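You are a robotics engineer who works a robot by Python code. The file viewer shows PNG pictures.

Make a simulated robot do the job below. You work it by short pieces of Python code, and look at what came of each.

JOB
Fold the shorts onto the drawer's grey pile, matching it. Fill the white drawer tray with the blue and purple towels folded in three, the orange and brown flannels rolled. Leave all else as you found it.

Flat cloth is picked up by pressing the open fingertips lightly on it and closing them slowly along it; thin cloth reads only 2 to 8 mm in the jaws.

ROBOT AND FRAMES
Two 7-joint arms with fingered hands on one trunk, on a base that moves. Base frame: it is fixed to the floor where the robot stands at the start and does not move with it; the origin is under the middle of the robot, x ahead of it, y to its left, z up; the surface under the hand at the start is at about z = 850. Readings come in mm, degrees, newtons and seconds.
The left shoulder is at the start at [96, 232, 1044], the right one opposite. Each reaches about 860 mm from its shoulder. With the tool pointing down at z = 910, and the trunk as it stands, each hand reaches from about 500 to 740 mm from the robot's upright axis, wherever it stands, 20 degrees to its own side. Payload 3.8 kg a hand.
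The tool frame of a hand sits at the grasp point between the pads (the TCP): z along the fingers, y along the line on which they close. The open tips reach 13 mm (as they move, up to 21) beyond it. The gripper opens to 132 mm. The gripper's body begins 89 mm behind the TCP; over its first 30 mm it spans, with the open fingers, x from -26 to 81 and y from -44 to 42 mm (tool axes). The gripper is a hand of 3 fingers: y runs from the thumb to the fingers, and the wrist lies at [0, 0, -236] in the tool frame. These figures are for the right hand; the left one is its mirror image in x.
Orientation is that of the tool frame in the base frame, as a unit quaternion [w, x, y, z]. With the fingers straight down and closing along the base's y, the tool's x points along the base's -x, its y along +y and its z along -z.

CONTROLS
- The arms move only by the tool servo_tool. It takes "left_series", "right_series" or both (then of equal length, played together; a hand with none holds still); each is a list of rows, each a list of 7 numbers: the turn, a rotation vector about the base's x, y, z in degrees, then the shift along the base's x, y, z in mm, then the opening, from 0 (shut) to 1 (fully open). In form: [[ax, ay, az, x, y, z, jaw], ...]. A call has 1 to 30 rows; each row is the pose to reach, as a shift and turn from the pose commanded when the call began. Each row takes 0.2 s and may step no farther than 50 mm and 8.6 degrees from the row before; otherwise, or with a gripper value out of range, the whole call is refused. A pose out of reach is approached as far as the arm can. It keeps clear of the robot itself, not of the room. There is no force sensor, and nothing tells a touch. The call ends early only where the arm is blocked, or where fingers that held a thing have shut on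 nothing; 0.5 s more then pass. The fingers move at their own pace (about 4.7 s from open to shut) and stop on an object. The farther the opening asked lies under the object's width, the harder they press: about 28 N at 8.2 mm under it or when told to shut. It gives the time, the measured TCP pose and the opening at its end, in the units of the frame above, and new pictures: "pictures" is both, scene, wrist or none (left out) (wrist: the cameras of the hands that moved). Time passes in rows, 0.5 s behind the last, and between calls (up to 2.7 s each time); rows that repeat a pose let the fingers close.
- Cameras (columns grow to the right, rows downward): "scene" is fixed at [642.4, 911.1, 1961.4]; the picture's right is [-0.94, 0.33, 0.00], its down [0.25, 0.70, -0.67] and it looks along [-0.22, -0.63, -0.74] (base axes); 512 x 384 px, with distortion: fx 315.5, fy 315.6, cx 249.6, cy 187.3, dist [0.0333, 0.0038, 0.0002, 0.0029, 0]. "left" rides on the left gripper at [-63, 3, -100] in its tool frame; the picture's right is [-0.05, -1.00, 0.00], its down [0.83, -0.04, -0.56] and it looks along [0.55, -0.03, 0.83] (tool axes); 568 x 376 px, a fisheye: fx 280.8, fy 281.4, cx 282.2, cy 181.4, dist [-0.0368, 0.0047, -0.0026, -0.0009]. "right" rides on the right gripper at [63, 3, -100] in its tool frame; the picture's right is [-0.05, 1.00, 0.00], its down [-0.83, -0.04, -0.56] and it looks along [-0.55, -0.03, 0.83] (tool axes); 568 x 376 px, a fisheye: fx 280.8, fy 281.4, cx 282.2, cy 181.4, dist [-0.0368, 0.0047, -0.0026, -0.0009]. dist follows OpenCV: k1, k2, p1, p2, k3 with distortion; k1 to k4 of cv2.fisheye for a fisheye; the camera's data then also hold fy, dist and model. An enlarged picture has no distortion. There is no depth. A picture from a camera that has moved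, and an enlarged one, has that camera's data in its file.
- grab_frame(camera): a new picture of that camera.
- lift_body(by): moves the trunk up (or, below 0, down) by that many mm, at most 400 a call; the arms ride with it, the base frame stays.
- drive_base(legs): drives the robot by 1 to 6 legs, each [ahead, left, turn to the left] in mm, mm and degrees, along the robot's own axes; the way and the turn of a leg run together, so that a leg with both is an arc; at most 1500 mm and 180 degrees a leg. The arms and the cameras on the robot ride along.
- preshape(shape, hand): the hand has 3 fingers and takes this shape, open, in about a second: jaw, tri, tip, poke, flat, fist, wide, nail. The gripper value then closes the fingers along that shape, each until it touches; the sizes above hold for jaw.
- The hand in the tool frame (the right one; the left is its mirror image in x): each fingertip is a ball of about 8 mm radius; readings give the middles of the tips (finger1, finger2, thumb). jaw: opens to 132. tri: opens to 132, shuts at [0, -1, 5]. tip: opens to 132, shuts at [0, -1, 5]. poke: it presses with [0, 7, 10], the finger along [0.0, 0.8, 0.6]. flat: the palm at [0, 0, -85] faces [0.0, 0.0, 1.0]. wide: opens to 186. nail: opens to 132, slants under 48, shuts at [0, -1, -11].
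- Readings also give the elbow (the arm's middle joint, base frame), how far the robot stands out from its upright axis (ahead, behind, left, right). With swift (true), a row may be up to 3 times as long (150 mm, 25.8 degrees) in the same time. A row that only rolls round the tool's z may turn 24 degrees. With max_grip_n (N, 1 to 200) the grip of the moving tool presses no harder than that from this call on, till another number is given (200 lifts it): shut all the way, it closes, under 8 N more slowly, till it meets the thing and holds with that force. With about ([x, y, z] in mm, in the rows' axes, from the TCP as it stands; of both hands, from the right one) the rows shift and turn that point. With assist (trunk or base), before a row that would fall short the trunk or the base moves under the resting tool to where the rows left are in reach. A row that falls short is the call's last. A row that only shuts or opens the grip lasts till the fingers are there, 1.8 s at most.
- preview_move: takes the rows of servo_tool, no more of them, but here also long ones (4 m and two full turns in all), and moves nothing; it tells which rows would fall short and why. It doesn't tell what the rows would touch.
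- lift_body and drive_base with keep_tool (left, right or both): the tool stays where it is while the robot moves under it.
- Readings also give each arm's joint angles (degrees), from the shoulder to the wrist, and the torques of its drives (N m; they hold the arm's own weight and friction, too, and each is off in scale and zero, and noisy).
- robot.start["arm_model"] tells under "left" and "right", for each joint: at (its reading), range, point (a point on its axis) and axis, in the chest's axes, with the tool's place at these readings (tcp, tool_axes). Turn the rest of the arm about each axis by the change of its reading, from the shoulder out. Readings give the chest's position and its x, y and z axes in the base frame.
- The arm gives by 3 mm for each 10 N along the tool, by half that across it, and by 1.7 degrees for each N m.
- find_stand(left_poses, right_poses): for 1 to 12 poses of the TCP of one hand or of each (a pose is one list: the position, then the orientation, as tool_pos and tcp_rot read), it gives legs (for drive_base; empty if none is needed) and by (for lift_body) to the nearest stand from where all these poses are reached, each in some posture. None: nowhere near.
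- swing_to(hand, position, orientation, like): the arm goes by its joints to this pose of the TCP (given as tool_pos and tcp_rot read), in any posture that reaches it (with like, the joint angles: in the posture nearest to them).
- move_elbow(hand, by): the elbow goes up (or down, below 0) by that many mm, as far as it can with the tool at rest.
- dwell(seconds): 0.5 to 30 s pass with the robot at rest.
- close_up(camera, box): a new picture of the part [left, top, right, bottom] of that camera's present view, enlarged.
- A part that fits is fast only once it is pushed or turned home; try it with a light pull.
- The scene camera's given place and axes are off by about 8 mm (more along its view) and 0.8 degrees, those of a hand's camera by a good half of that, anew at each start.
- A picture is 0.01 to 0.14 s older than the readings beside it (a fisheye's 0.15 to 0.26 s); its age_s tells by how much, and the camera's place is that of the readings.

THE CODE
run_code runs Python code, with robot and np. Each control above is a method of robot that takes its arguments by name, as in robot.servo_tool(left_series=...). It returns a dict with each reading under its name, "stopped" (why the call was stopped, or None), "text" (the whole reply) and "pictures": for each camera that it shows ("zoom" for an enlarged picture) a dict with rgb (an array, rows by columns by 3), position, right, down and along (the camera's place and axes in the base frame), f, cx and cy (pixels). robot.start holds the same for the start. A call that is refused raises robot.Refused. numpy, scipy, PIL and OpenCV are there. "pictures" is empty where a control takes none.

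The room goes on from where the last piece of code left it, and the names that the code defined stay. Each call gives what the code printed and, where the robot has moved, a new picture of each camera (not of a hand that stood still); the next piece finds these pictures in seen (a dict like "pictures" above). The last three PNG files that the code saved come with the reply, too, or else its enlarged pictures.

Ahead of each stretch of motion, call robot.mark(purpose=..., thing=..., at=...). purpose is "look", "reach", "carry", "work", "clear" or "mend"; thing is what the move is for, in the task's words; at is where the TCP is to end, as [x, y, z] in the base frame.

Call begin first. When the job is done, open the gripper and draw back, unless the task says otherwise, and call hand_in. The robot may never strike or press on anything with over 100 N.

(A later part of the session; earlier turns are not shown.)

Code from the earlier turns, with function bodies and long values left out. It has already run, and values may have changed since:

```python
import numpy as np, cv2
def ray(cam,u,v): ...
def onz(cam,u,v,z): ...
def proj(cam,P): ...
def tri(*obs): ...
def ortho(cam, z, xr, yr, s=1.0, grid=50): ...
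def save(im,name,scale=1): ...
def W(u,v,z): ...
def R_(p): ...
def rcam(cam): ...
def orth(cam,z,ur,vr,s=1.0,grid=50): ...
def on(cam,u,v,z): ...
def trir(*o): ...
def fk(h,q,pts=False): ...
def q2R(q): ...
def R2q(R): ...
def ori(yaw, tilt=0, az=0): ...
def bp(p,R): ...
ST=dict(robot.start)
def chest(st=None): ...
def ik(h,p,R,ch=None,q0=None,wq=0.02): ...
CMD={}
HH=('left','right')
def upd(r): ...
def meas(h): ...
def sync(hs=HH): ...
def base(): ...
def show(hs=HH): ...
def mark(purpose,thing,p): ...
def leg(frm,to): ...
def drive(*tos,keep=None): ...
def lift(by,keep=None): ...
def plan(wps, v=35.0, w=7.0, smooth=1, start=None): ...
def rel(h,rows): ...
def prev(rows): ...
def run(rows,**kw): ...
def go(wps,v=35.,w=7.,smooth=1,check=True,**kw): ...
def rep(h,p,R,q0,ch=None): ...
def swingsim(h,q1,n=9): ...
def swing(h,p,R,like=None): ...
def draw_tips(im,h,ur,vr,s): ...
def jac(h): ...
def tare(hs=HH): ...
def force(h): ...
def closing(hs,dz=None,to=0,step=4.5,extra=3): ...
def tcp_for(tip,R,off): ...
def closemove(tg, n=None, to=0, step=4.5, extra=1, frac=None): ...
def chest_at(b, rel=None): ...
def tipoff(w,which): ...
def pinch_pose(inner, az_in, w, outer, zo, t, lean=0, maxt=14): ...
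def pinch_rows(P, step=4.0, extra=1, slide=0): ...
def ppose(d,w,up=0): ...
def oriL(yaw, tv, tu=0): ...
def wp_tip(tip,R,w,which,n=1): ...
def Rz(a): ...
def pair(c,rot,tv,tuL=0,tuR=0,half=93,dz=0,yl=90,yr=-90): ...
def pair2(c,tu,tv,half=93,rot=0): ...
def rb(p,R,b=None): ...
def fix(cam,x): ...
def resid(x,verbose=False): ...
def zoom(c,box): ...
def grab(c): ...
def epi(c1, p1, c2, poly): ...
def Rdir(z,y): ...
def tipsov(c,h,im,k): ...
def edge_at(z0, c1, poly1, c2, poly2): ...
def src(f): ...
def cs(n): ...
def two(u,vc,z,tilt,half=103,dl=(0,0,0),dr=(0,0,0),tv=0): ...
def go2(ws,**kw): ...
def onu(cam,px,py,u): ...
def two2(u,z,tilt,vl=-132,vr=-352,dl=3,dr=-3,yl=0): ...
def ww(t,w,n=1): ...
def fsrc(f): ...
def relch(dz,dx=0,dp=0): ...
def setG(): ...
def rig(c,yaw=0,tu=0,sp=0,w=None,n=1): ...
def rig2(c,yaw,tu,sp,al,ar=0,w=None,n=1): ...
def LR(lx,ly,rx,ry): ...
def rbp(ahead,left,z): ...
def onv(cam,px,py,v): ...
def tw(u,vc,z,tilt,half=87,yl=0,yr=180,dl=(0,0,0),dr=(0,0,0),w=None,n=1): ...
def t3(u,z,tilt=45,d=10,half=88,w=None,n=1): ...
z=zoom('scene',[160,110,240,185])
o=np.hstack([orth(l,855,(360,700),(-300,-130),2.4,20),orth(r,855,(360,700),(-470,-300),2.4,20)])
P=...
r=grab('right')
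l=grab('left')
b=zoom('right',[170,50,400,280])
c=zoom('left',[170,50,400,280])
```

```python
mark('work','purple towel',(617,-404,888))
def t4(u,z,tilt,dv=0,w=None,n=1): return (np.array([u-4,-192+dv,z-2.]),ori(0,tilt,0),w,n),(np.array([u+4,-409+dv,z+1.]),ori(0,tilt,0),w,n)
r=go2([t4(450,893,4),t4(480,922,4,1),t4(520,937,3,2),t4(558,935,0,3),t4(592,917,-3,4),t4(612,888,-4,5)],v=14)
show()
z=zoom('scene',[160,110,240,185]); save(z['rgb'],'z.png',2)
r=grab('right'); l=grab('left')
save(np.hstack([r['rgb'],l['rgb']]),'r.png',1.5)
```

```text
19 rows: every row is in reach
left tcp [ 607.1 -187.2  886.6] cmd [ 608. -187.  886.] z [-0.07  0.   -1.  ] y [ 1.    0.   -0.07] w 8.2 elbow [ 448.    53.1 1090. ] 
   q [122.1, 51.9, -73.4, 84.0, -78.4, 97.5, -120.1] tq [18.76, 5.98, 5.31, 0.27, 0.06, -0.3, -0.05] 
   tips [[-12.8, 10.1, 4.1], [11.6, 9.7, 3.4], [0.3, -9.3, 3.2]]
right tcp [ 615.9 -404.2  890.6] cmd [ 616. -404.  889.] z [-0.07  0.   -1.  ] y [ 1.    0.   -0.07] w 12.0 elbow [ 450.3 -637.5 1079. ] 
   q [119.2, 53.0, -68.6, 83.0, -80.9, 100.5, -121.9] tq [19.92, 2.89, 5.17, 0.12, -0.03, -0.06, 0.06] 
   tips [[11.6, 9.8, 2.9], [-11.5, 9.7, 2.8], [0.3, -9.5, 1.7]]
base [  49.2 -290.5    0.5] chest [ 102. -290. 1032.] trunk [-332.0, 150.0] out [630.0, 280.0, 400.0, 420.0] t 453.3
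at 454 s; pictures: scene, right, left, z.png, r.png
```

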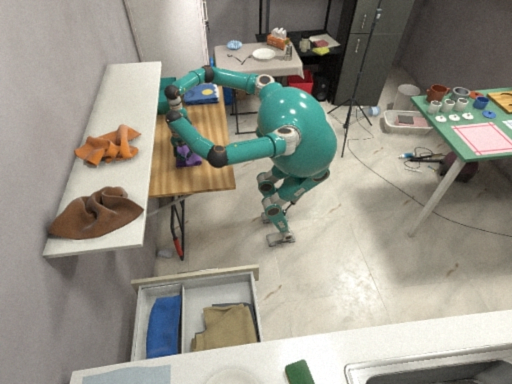

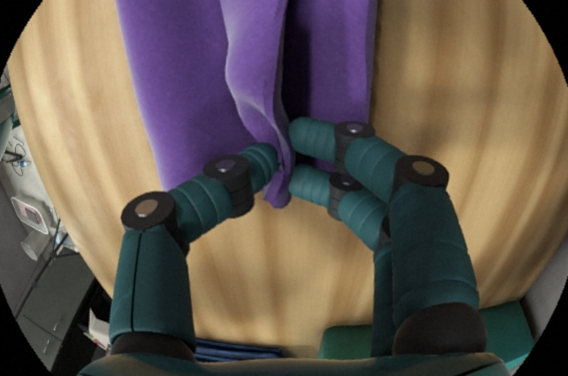

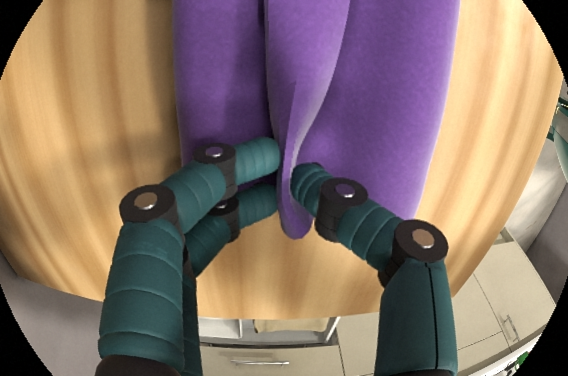

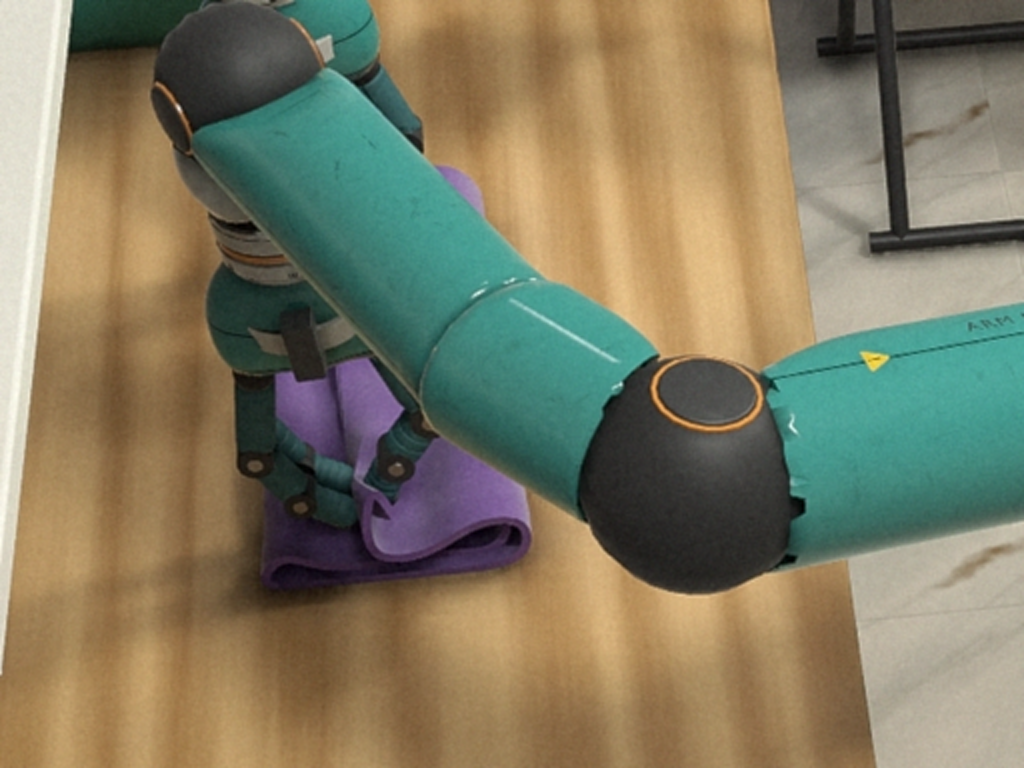

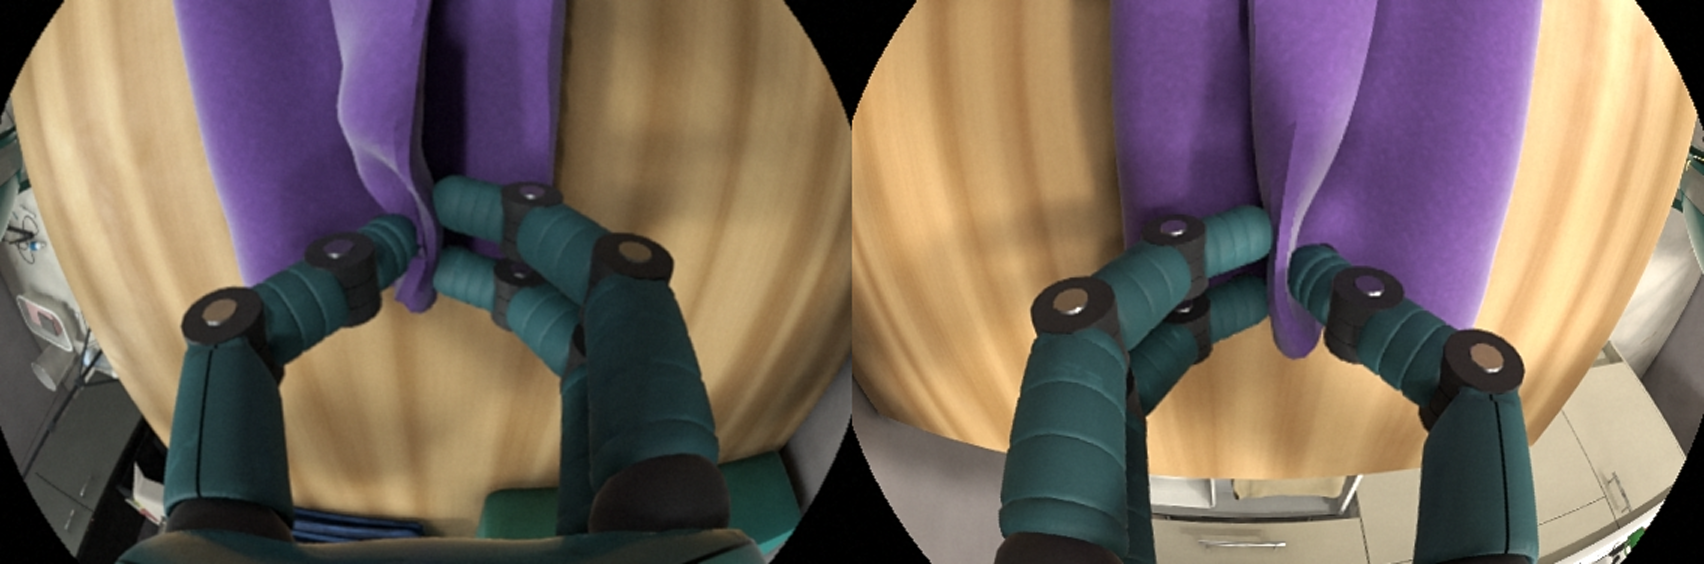

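```python
mark('clear','purple towel',(660,-404,925))
r=go2([t4(620,889,-3,5,26,3),t4(636,888,2,5,36,3),t4(668,889,9,5,40,4),t4(668,925,22,5,55,2)],v=14)
show()
z=zoom('scene',[160,110,240,185]); save(z['rgb'],'z.png',2)
r=grab('right'); l=grab('left')
save(np.hstack([r['rgb'],l['rgb']]),'r.png',1.5)
o=np.hstack([orth(l,862,(490,710),(-300,-120),3,20),orth(r,862,(490,710),(-480,-300),3,20)]); save(o,'o.png',1)
```

```text
13 rows: every row is in reach
left tcp [ 662.9 -186.9  923. ] cmd [ 664. -187.  923.] z [ 0.37  0.   -0.93] y [0.93 0.   0.37] w 54.5 elbow [ 433.4   75.7 1113. ] 
   q [125.7, 57.3, -75.2, 96.2, -97.0, 85.9, -112.7] tq [18.54, 3.6, 5.53, -0.71, -0.09, -0.3, -0.1] 
   tips [[-12.4, 35.3, 6.1], [11.4, 34.8, 5.1], [0.4, -37.3, 3.9]]
right tcp [ 671.2 -403.5  927.5] cmd [ 672. -404.  926.] z [ 0.37  0.   -0.93] y [0.93 0.   0.37] w 54.2 elbow [ 437.5 -661.3 1096. ] 
   q [121.4, 58.2, -68.8, 95.4, -99.5, 89.4, -115.3] tq [20.21, 2.3, 5.48, -1.03, -0.24, -0.23, -0.08] 
   tips [[12.4, 35.3, 4.4], [-13.3, 34.9, 5.5], [-0.5, -36.7, 4.0]]
base [  49.2 -290.5    0.5] chest [ 102. -290. 1032.] trunk [-332.0, 150.0] out [670.0, 280.0, 420.0, 440.0] t 457.0
at 457 s; pictures: scene, right, left, z.png, r.png, o.png
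```

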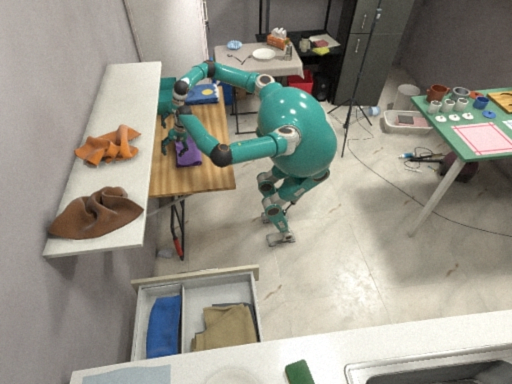

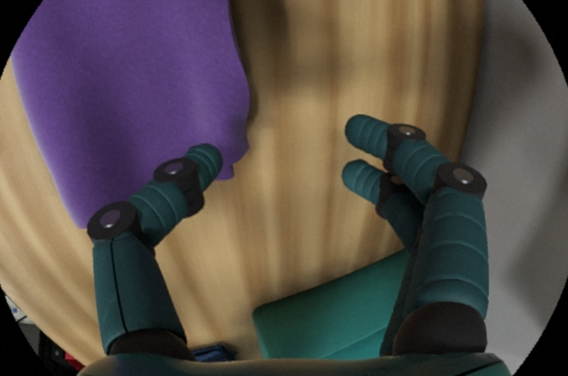

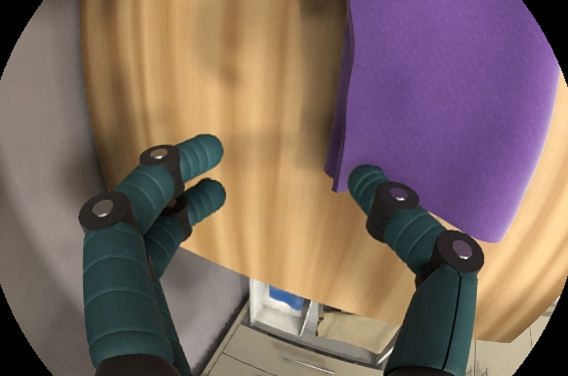

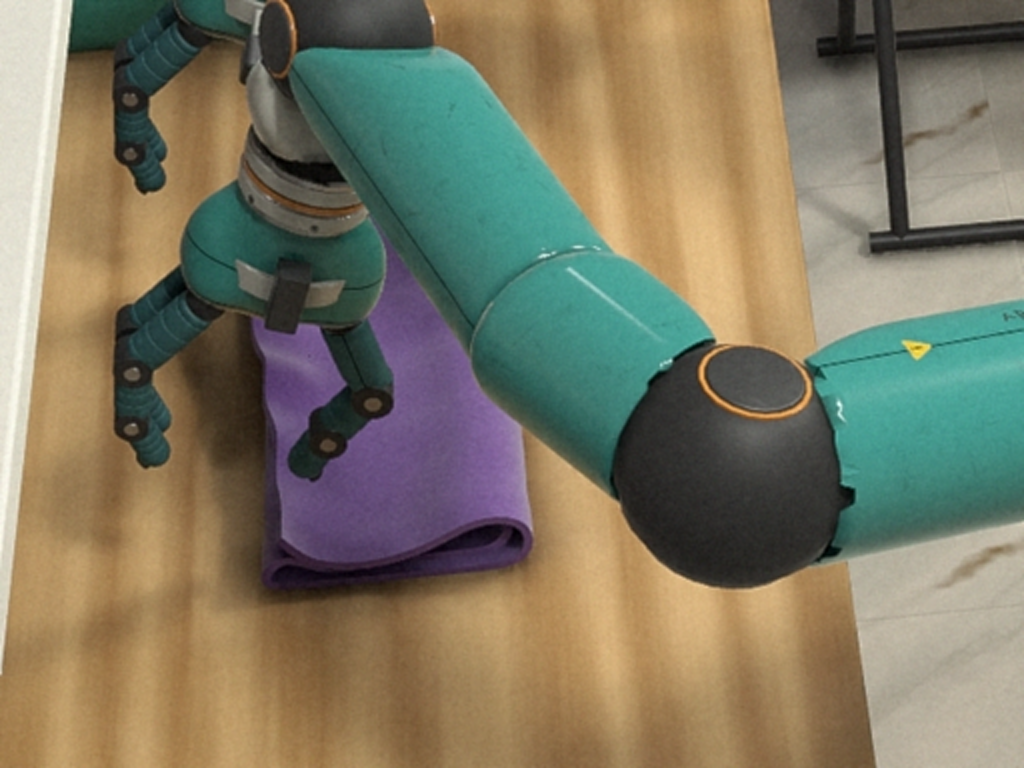

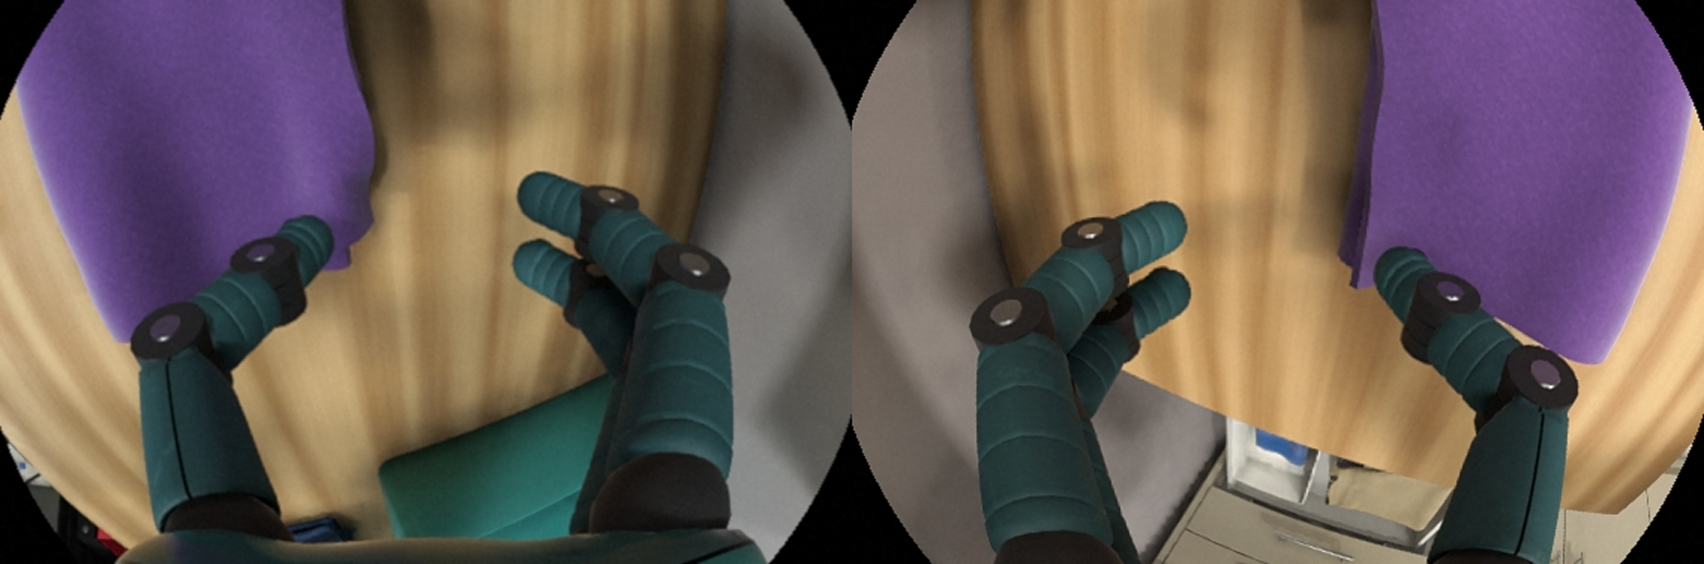

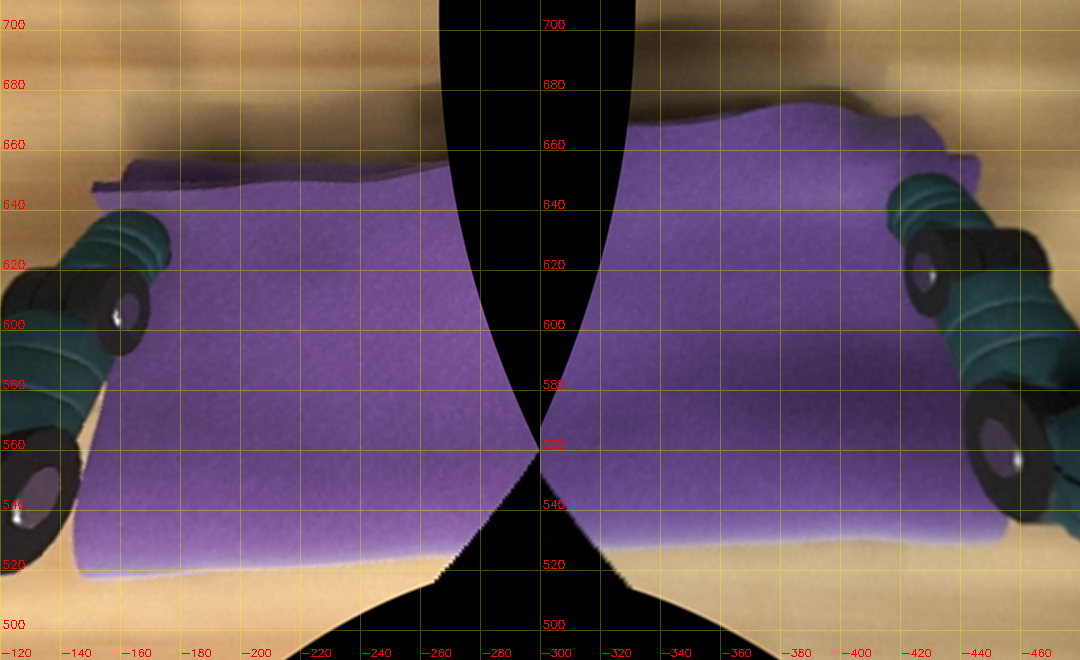

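```python
P={'left':dict(inner=(592,-226),az_in=-88,outer='fingers',zo=856.5,t=8,lean=-10,slide=0.0,wend=22,maxt=11),
   'right':dict(inner=(602,-371),az_in=92,outer='fingers',zo=860,t=8,lean=10,slide=0.0,wend=22,maxt=11)}
mark('reach','purple towel',(603,-414,872))
go({h:[ppose(P[h],68,42),ppose(P[h],68,0)+(5,)] for h in HH},v=20,w=8.3)
show()
r=grab('right'); l=grab('left')
save(np.hstack([r['rgb'],l['rgb']]),'r.png',1.5)
z=zoom('scene',[165,135,215,175]); save(z['rgb'],'z.png',2)
```

```text
17 rows: every row is in reach
left tcp [ 589.2 -183.1  868.4] cmd [ 590.5 -182.8  867.2] z [ 0.17 -0.09 -0.98] y [-0.02  1.   -0.09] w 67.8 elbow [ 422.   109.4 1085.2] 
   q [118.2, 62.5, -72.6, 106.5, -88.7, 83.8, -17.7] tq [15.75, 3.99, 4.79, 0.28, -0.09, -0.44, 0.01] 
   tips [[-10.8, 41.4, 5.6], [11.7, 41.9, 4.8], [-0.4, -42.9, 4.5]]
right tcp [ 602.4 -414.   872.4] cmd [ 603.5 -414.2  870.7] z [ 0.17  0.1  -0.98] y [ 0.05 -0.99 -0.09] w 68.0 elbow [ 421.2 -699.  1065.9] 
   q [112.8, 64.0, -65.4, 104.5, -90.0, 87.4, -25.6] tq [17.48, 2.77, 5.02, -0.15, 0.0, -0.14, -0.07] 
   tips [[12.6, 42.0, 4.9], [-11.7, 41.8, 4.8], [0.3, -43.5, 3.8]]
base [  49.2 -290.5    0.5] chest [ 101. -290. 1032.] trunk [-332.0, 150.0] out [620.0, 280.0, 460.0, 470.0] t 460.8
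at 461 s; pictures: scene, right, left, r.png, z.png
```

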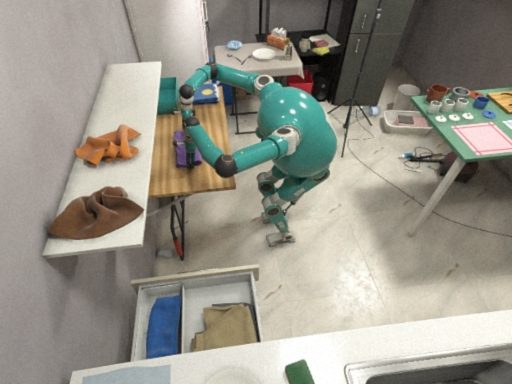

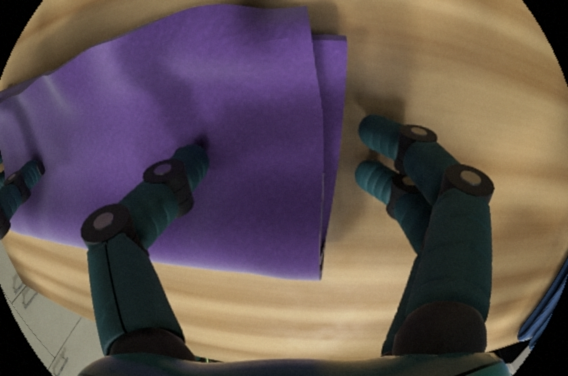

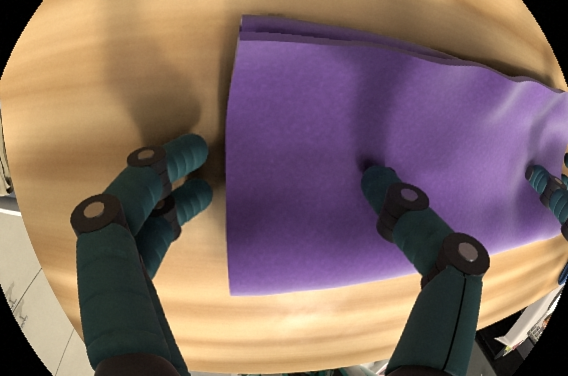

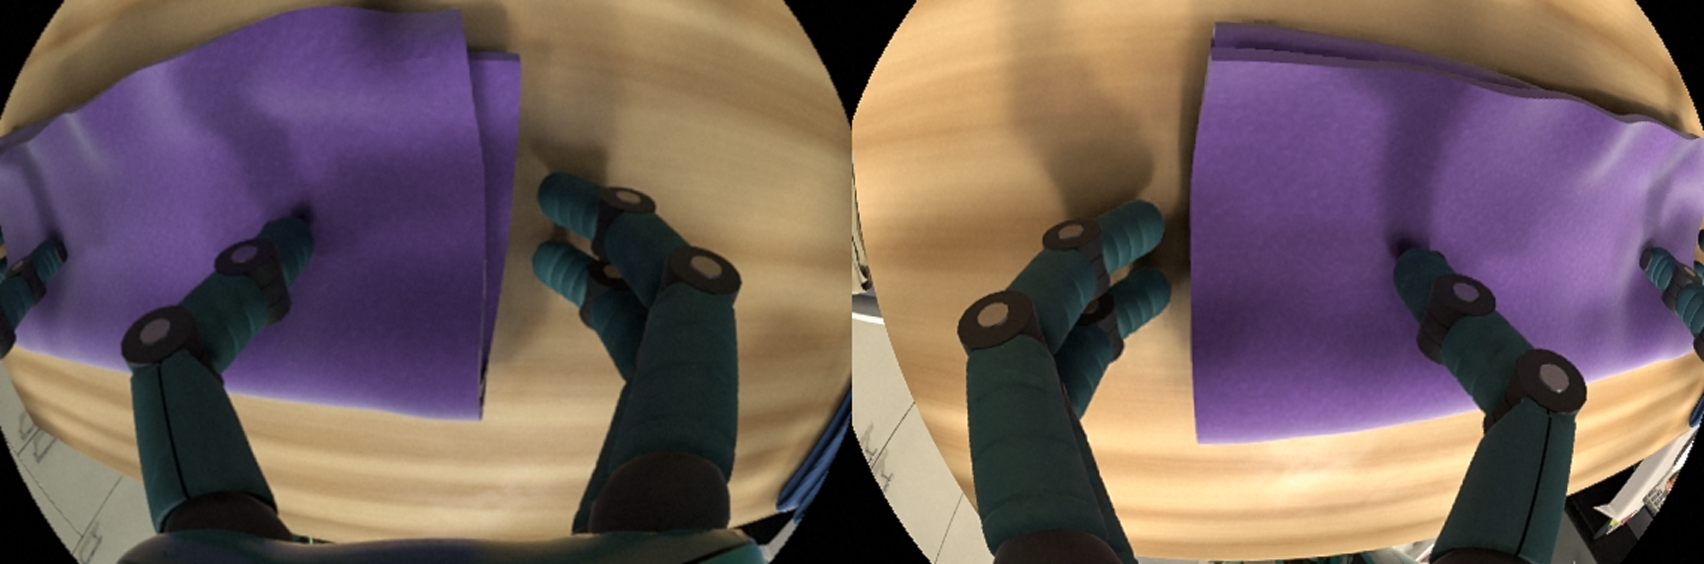

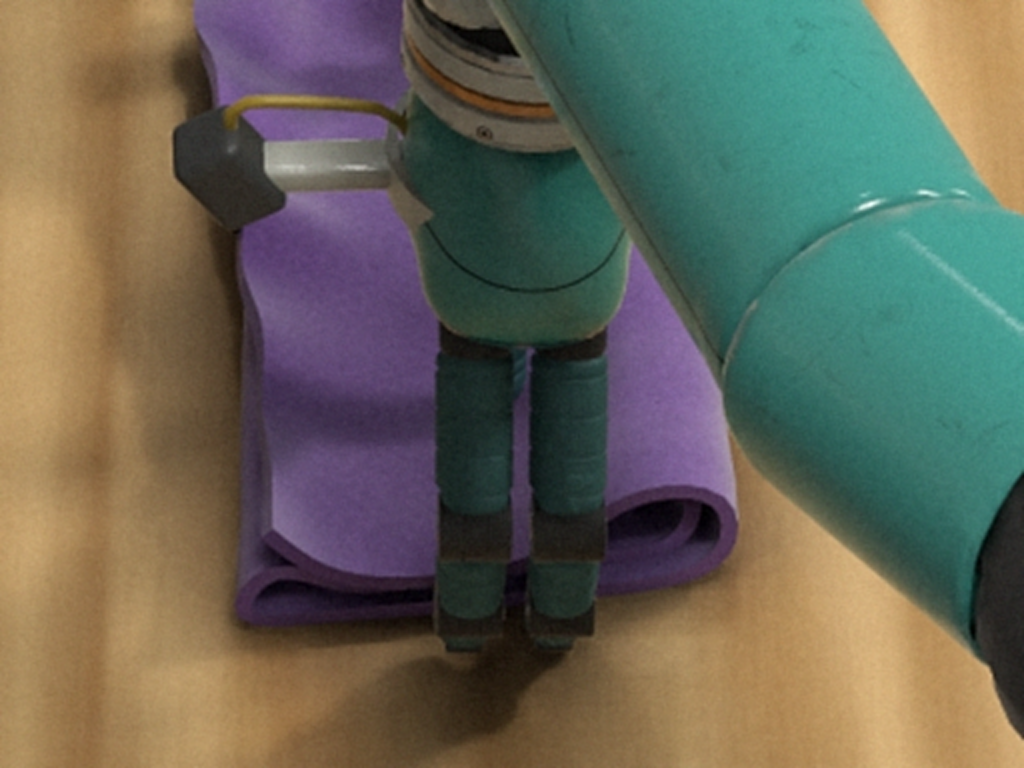

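```python
mark('reach','purple towel',(603,-391,870))
run(pinch_rows(P,step=4.5,extra=1),max_grip_n=16)
print([ST[h+'_grip_width'] for h in HH])
setG()
c0=(CMD['left'][0]+CMD['right'][0])/2
mark('carry','purple towel',(556,-365,947))
r=go2([rig(c0+[0,0,26],3,0,-1,n=3),rig((585,-285,935),0,8,-1),rig((566,-270,945),-6,14,-1)],v=20)
show()
r=grab('right'); l=grab('left')
save(np.hstack([r['rgb'],l['rgb']]),'r.png',1.5)
z=zoom('scene',[160,105,240,180]); save(z['rgb'],'z.png',2)
```

```text
[11.5, 15.5]
[ 596.98085327 -298.50066862  868.54429901] 3.518936051755633
8 rows: every row is in reach
left tcp [ 574.4 -178.2  944. ] cmd [ 576.  -178.5  943.3] z [ 0.37 -0.23 -0.9 ] y [ 0.2   0.96 -0.17] w 11.0 elbow [ 384.2  154.1 1110. ] 
   q [120.7, 73.3, -65.6, 119.2, -90.1, 78.3, -24.0] tq [16.23, 2.91, 5.15, -1.71, -0.19, -0.52, -0.04] 
   tips [[-11.6, 9.9, 4.2], [12.1, 11.3, 4.0], [0.0, -9.6, 1.9]]
right tcp [ 555.2 -361.3  947.8] cmd [ 556.  -361.5  946.7] z [ 0.42  0.14 -0.89] y [-0.05 -0.98 -0.18] w 15.0 elbow [ 421.  -687.8 1106.2] 
   q [121.8, 63.9, -62.6, 122.2, -96.4, 88.9, 2.3] tq [16.07, 1.87, 5.02, -2.03, -0.37, -0.12, -0.06] 
   tips [[11.7, 12.5, 4.5], [-12.1, 13.0, 4.0], [-0.8, -10.0, 2.5]]
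base [  49.2 -290.5    0.5] chest [ 102. -290. 1031.] trunk [-332.0, 150.0] out [560.0, 280.0, 500.0, 460.0] t 466.8
at 467 s; pictures: scene, right, left, r.png, z.png
```

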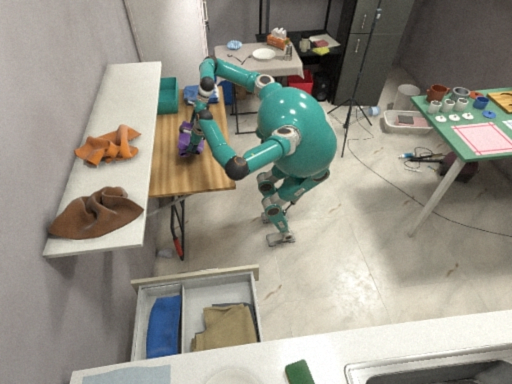

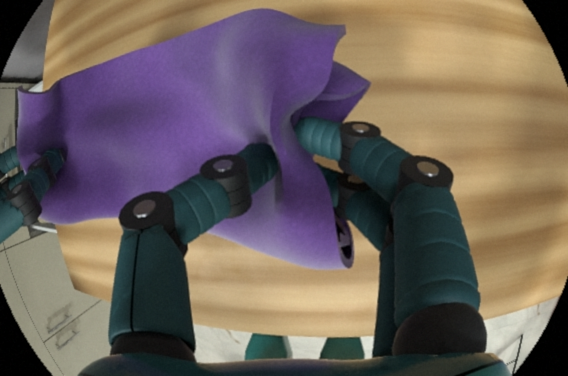

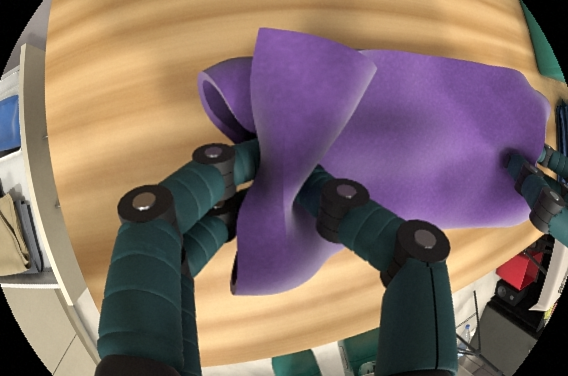

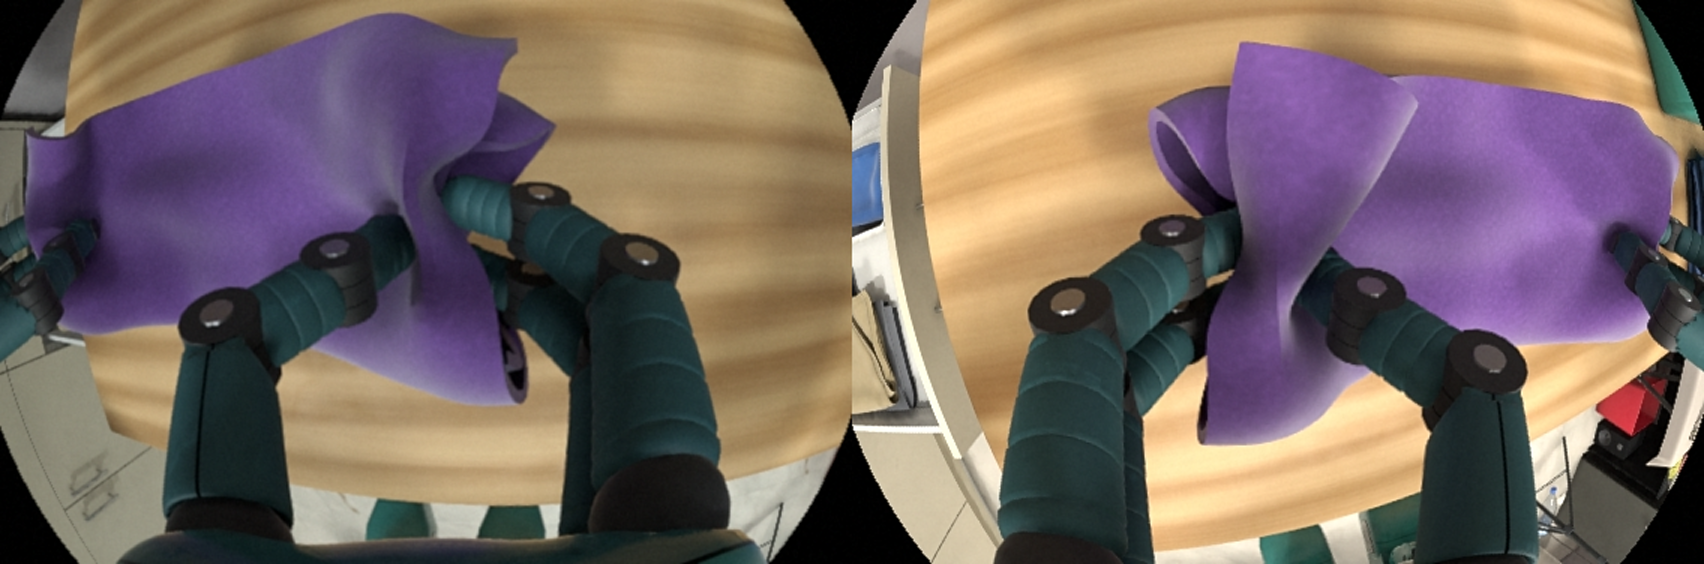

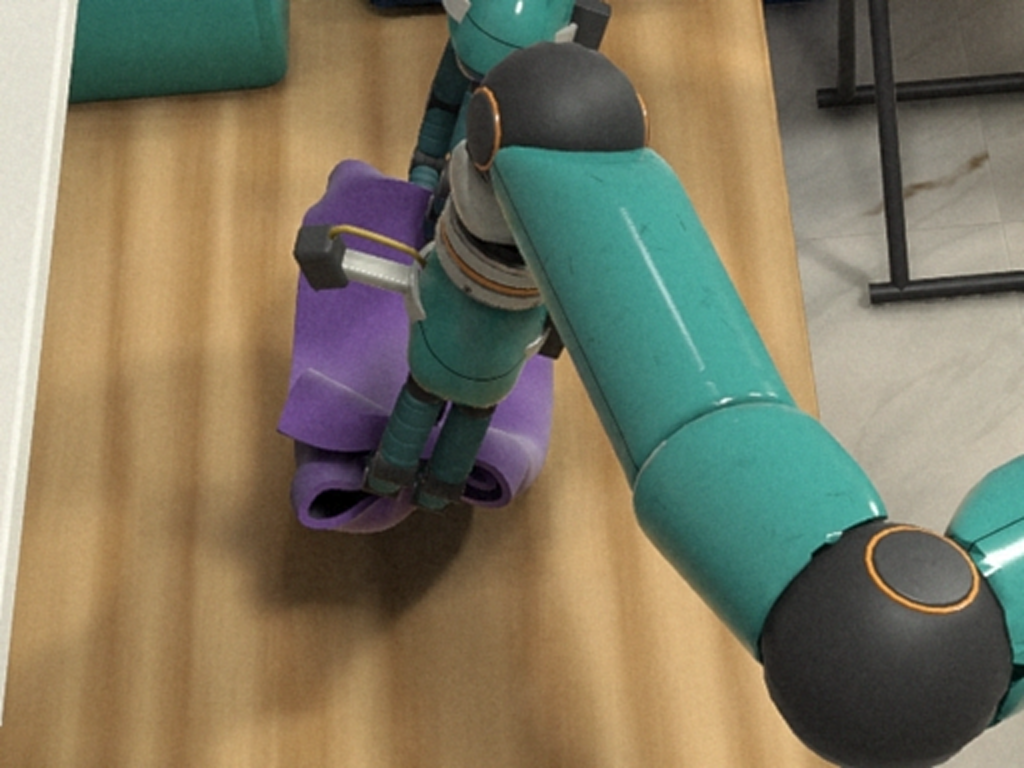

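```python
mark('carry','purple towel',(762,390,600))
r=drive((147,178,22))
print(base(),[ST[h+'_grip_width'] for h in HH])
ws=[rig2((690,405,850),12,16,-1,3),rig2((748,435,720),3,18,-1,8,-3),rig2((766,476,600),0,18,-1,13,-8)]
r=go2(ws,v=32)
show()
z=zoom('scene',[110,230,270,375]); save(z['rgb'],'z.png',2)
r=grab('right'); l=grab('left')
save(np.hstack([r['rgb'],l['rgb']]),'r.png',1.5)
```

```text
[154.4 176.6  21.8] [11.0, 12.5]
14 rows: every row is in reach
left tcp [766.8 568.  597.9] cmd [766.5 568.1 598.3] z [ 0.46  0.   -0.89] y [0.11 0.99 0.06] w 9.2 elbow [390.5 626.2 924.9] 
   q [94.6, 41.6, -80.6, 59.4, -109.9, 42.5, -71.4] tq [20.28, 7.85, 4.22, 1.28, -0.23, -0.6, -0.1] 
   tips [[-11.6, 9.9, 4.2], [11.6, 9.9, 3.8], [-0.5, -9.2, 1.6]]
right tcp [765.7 384.2 601.6] cmd [765.5 383.9 601.7] z [ 0.46  0.07 -0.88] y [ 0.07 -1.   -0.04] w 11.5 elbow [616.   91.  914.9] 
   q [97.9, 27.9, -83.8, 69.4, -134.1, 68.2, 4.6] tq [20.59, 2.67, 4.15, 1.56, -0.57, -0.02, 0.06] 
   tips [[12.4, 12.0, 3.3], [-12.1, 11.4, 4.5], [0.1, -10.4, 2.5]]
base [154.4 176.8  21.8] chest [ 199.  195. 1031.] trunk [-331.0, 150.0] out [750.0, 280.0, 400.0, 320.0] t 474.7
at 475 s; pictures: scene, right, left, z.png, r.png
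```

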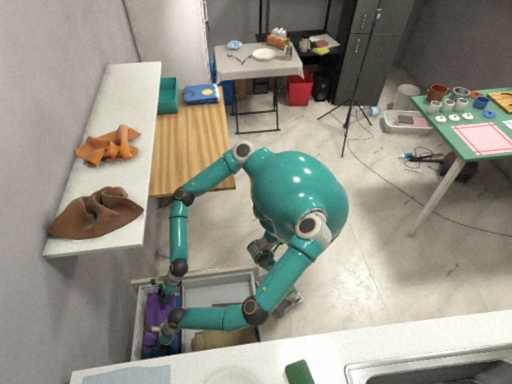

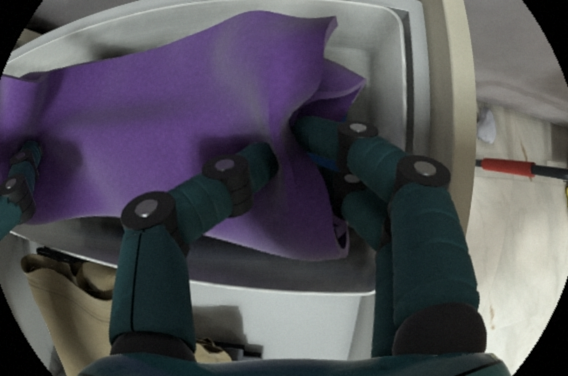

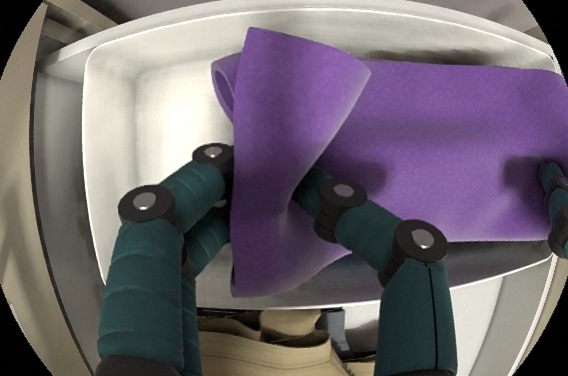

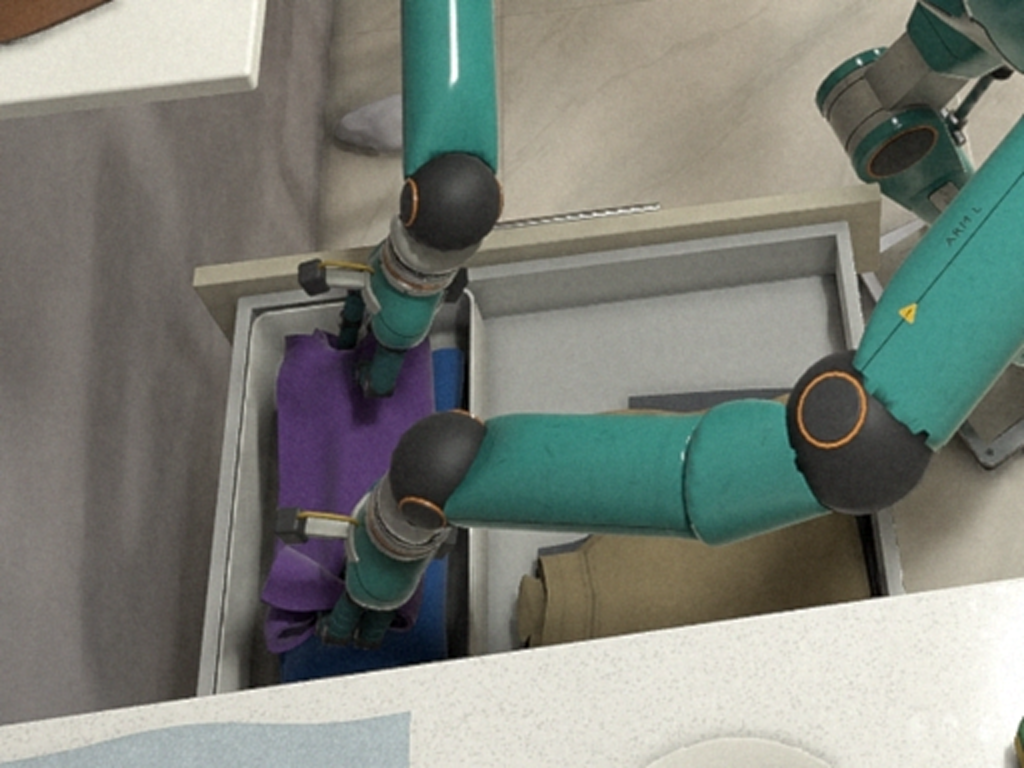

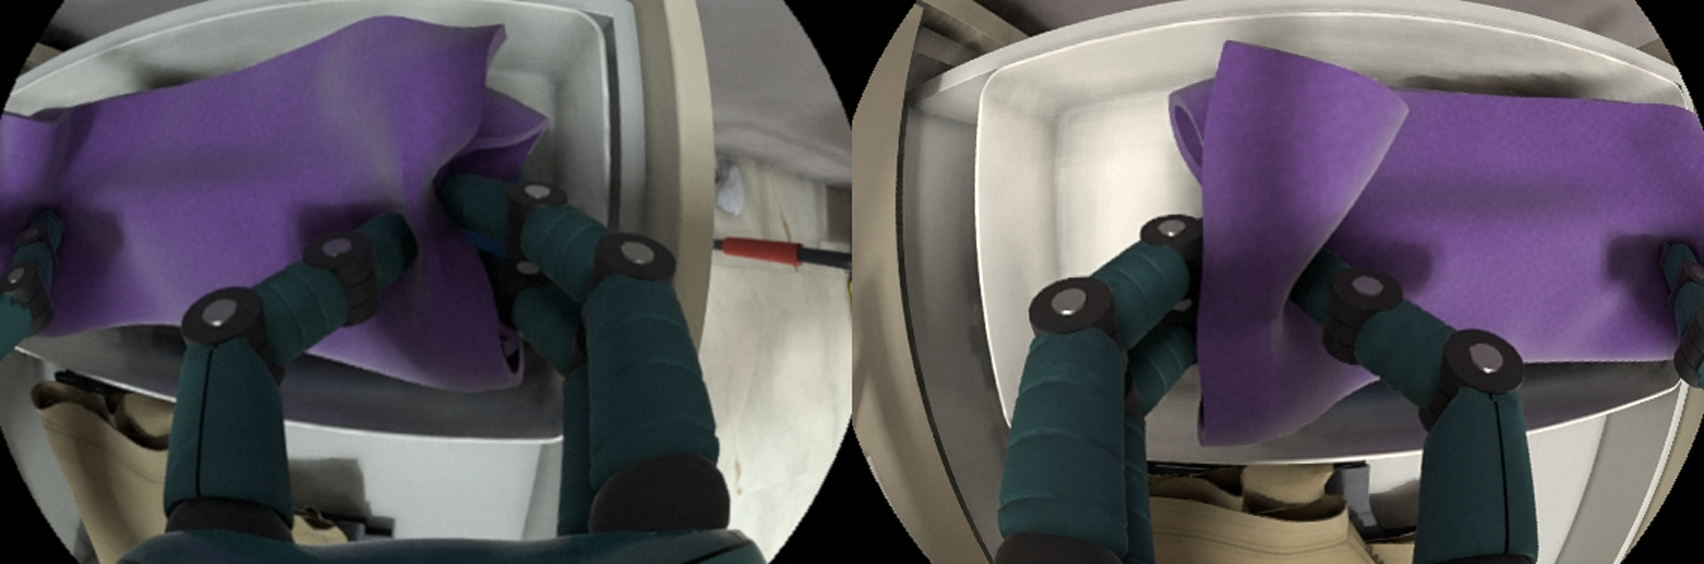

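```python
import time
show(['left','right']) if 'show' in globals() else None
print(fsrc(rig2)); print(fsrc(go2)); print(fsrc(go)); print(fsrc(mark))
z=zoom('scene',[110,230,270,375]); save(z['rgb'],'a.png',1)
```

```text
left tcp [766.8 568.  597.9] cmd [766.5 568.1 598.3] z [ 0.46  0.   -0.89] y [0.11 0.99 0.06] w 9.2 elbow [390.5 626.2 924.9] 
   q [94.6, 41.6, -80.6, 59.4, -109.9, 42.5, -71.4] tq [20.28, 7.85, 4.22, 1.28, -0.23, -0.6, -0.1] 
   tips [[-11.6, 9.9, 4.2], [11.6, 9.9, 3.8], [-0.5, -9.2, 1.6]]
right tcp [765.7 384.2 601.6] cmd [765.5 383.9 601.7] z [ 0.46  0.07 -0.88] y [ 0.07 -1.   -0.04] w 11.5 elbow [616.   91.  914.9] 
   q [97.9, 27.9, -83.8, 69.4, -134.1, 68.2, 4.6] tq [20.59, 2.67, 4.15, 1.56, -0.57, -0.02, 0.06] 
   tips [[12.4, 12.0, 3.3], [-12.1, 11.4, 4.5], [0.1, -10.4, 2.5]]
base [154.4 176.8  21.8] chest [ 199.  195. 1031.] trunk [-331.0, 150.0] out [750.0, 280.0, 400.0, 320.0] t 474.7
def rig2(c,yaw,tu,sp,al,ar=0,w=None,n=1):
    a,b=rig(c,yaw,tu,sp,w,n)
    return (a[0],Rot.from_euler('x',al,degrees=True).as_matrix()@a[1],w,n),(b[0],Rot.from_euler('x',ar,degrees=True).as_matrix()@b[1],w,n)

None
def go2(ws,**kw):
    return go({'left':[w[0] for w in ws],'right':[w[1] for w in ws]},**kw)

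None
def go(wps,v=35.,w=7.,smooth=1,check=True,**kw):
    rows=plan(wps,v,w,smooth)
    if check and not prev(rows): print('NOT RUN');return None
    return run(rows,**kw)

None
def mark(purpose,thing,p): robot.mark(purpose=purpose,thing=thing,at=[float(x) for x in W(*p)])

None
at 475 s; pictures: a.png
```

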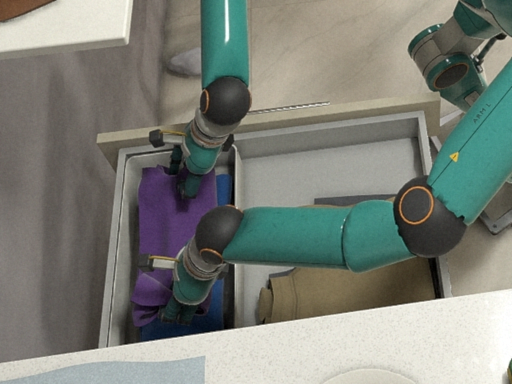

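```python
mark('carry','purple towel',(771,476,528))
r=go2([rig2((770,476,565),0,17,-1,14,-10), rig2((771,476,528),0,16,1,14,-13)],v=15)
show(['left','right'])
z=zoom('scene',[120,265,220,365]); save(z['rgb'],'a.png',1)
```

```text
6 rows: every row is in reach
left tcp [771.5 569.9 527. ] cmd [771.5 570.1 526.3] z [ 0.42  0.02 -0.91] y [0.11 0.99 0.08] w 9.2 elbow [407.6 567.6 882. ] 
   q [90.8, 28.8, -79.4, 36.4, -104.0, 38.0, -85.4] tq [20.29, 6.38, 2.86, 0.7, 0.01, -0.48, -0.11] 
   tips [[-11.6, 9.9, 4.2], [11.6, 9.9, 3.8], [-0.5, -9.2, 1.6]]
right tcp [770.1 382.6 530.7] cmd [770.5 381.9 529.7] z [ 0.43 -0.01 -0.9 ] y [ 0.06 -1.    0.04] w 11.5 elbow [579.  135.  878.9] 
   q [94.3, 16.5, -85.4, 47.0, -131.9, 61.8, -4.0] tq [19.5, 1.53, 2.79, 0.29, -0.3, 0.01, -0.09] 
   tips [[12.6, 11.8, 5.8], [-12.1, 11.4, 4.5], [0.1, -10.4, 2.5]]
base [154.4 176.8  21.8] chest [ 199.  195. 1031.] trunk [-331.0, 150.0] out [750.0, 280.0, 340.0, 310.0] t 476.6
at 477 s; pictures: scene, right, left, a.png
```

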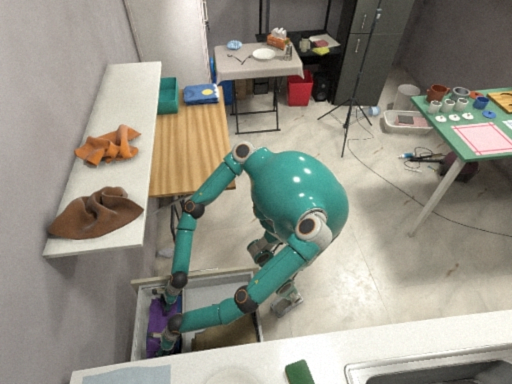

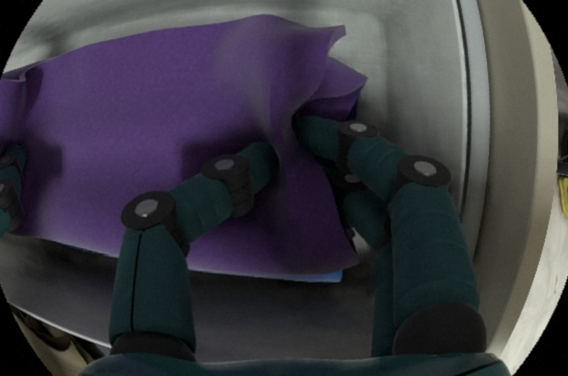

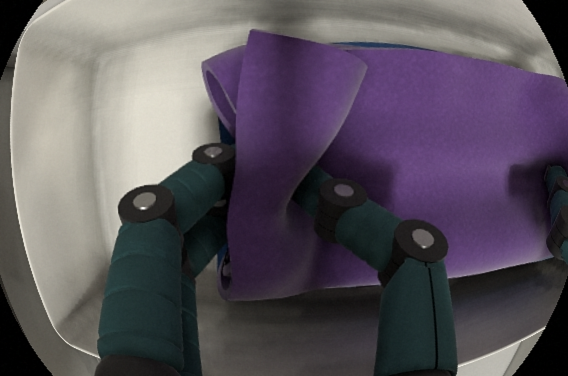

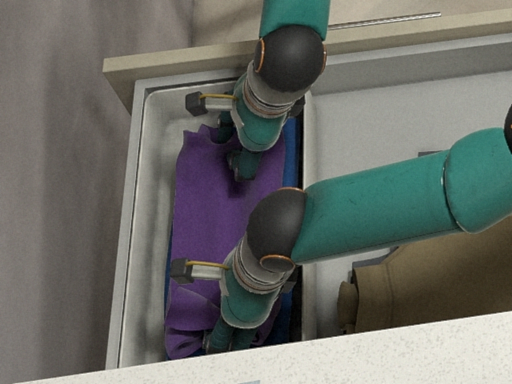

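```python
print(CMD['left'], CMD['right'])
pL,RL=CMD['left'][0].copy(),CMD['left'][1].copy(); pR,RR=CMD['right'][0].copy(),CMD['right'][1].copy()
mark('clear','purple towel',tuple(pL+[-22,0,90]))
A=np.array
r=go({'left':[(pL+A([0,4,4]),RL,22,2),(pL+A([0,12,10]),RL,42,3),(pL+A([-4,14,50]),RL,46),(pL+A([-22,0,90]),RL,46)],
      'right':[(pR+A([0,0,4]),RR,18,2),(pR+A([0,0,10]),RR,30,3),(pR+A([-4,3,50]),RR,32),(pR+A([-22,4,90]),RR,32)]},v=20)
show(['left','right'])
z=zoom('scene',[120,265,220,365]); save(z['rgb'],'a.png',1)
```

```text
[array([771.48236537, 570.05881119, 526.31779203]), array([[-0.89846141,  0.1086463 ,  0.42539755],
       [ 0.13135771,  0.99103658,  0.02432401],
       [-0.41894182,  0.07773344, -0.90467965]]), 0] [array([770.51763463, 381.94118881, 529.68220797]), array([[ 0.89846141,  0.05862163,  0.43512136],
       [ 0.07315503, -0.99718059, -0.0167094 ],
       [ 0.43291505,  0.04684407, -0.90021675]]), 0]
11 rows: every row is in reach
left tcp [750.1 570.4 616.2] cmd [749.5 570.1 616.3] z [ 0.42  0.02 -0.91] y [0.11 0.99 0.08] w 45.8 elbow [383.7 641.5 940.9] 
   q [96.0, 45.3, -81.1, 66.3, -111.3, 47.2, -67.4] tq [20.66, 6.91, 4.97, 1.15, -0.03, -0.5, -0.13] 
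   tips [[-12.2, 31.2, 5.3], [11.4, 30.4, 5.1], [-0.1, -31.6, 4.3]]
right tcp [748.5 386.3 619.6] cmd [748.5 385.9 619.7] z [ 0.43 -0.02 -0.9 ] y [ 0.06 -1.    0.05] w 31.8 elbow [613.4 108.9 926. ] 
   q [100.7, 25.5, -83.4, 68.8, -129.6, 75.5, 2.7] tq [21.12, 1.74, 4.51, 1.13, -0.42, 0.02, -0.03] 
   tips [[11.7, 23.7, 5.1], [-12.0, 24.0, 5.3], [0.0, -25.3, 3.9]]
base [154.4 176.8  21.8] chest [ 199.  195. 1031.] trunk [-331.0, 150.0] out [740.0, 280.0, 420.0, 310.0] t 479.9
at 480 s; pictures: scene, right, left, a.png
```

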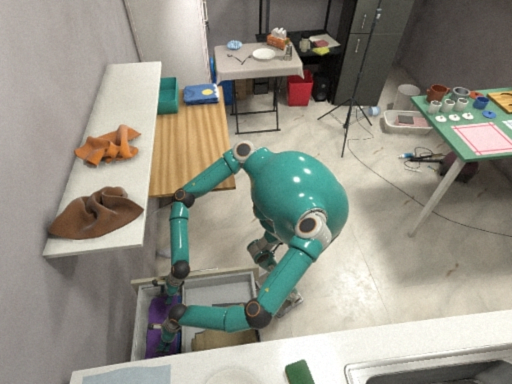

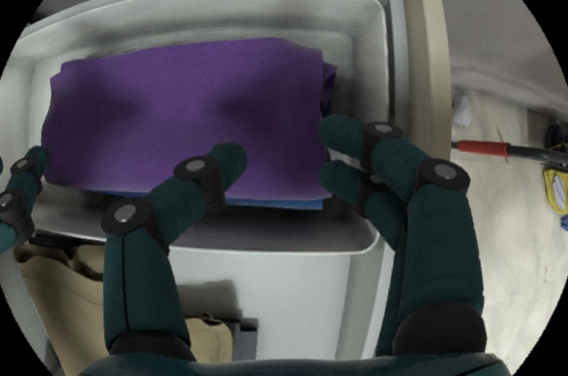

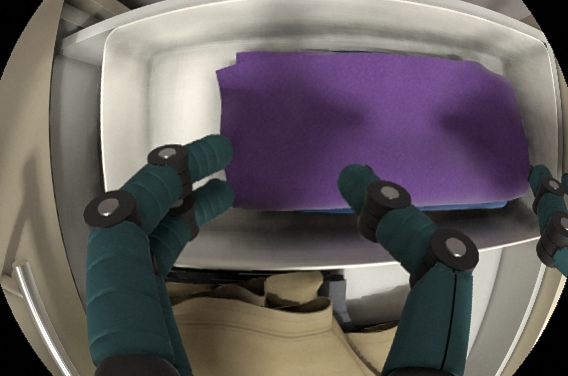

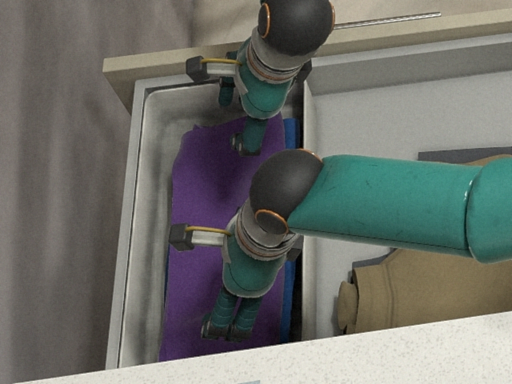

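```python
cl=grab('left'); cr=grab('right')
print(fsrc(trir))
zl=zoom('left',[90,0,330,260]); zr=zoom('right',[0,20,180,230])
save(zl['rgb'],'a.png',1); save(zr['rgb'],'b.png',1)
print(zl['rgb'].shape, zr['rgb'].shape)
print(trir((cl,237,52),(cr,63,62)))
print(trir((cl,218,70),(cr,52,78)))
print(trir((cl,229,207),(cr,45,182)))
```

```text
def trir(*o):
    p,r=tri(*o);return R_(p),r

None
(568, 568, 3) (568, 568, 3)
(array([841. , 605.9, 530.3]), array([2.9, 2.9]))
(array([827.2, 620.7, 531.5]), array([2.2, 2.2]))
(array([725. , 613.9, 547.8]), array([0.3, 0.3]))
at 480 s; pictures: a.png, b.png
```

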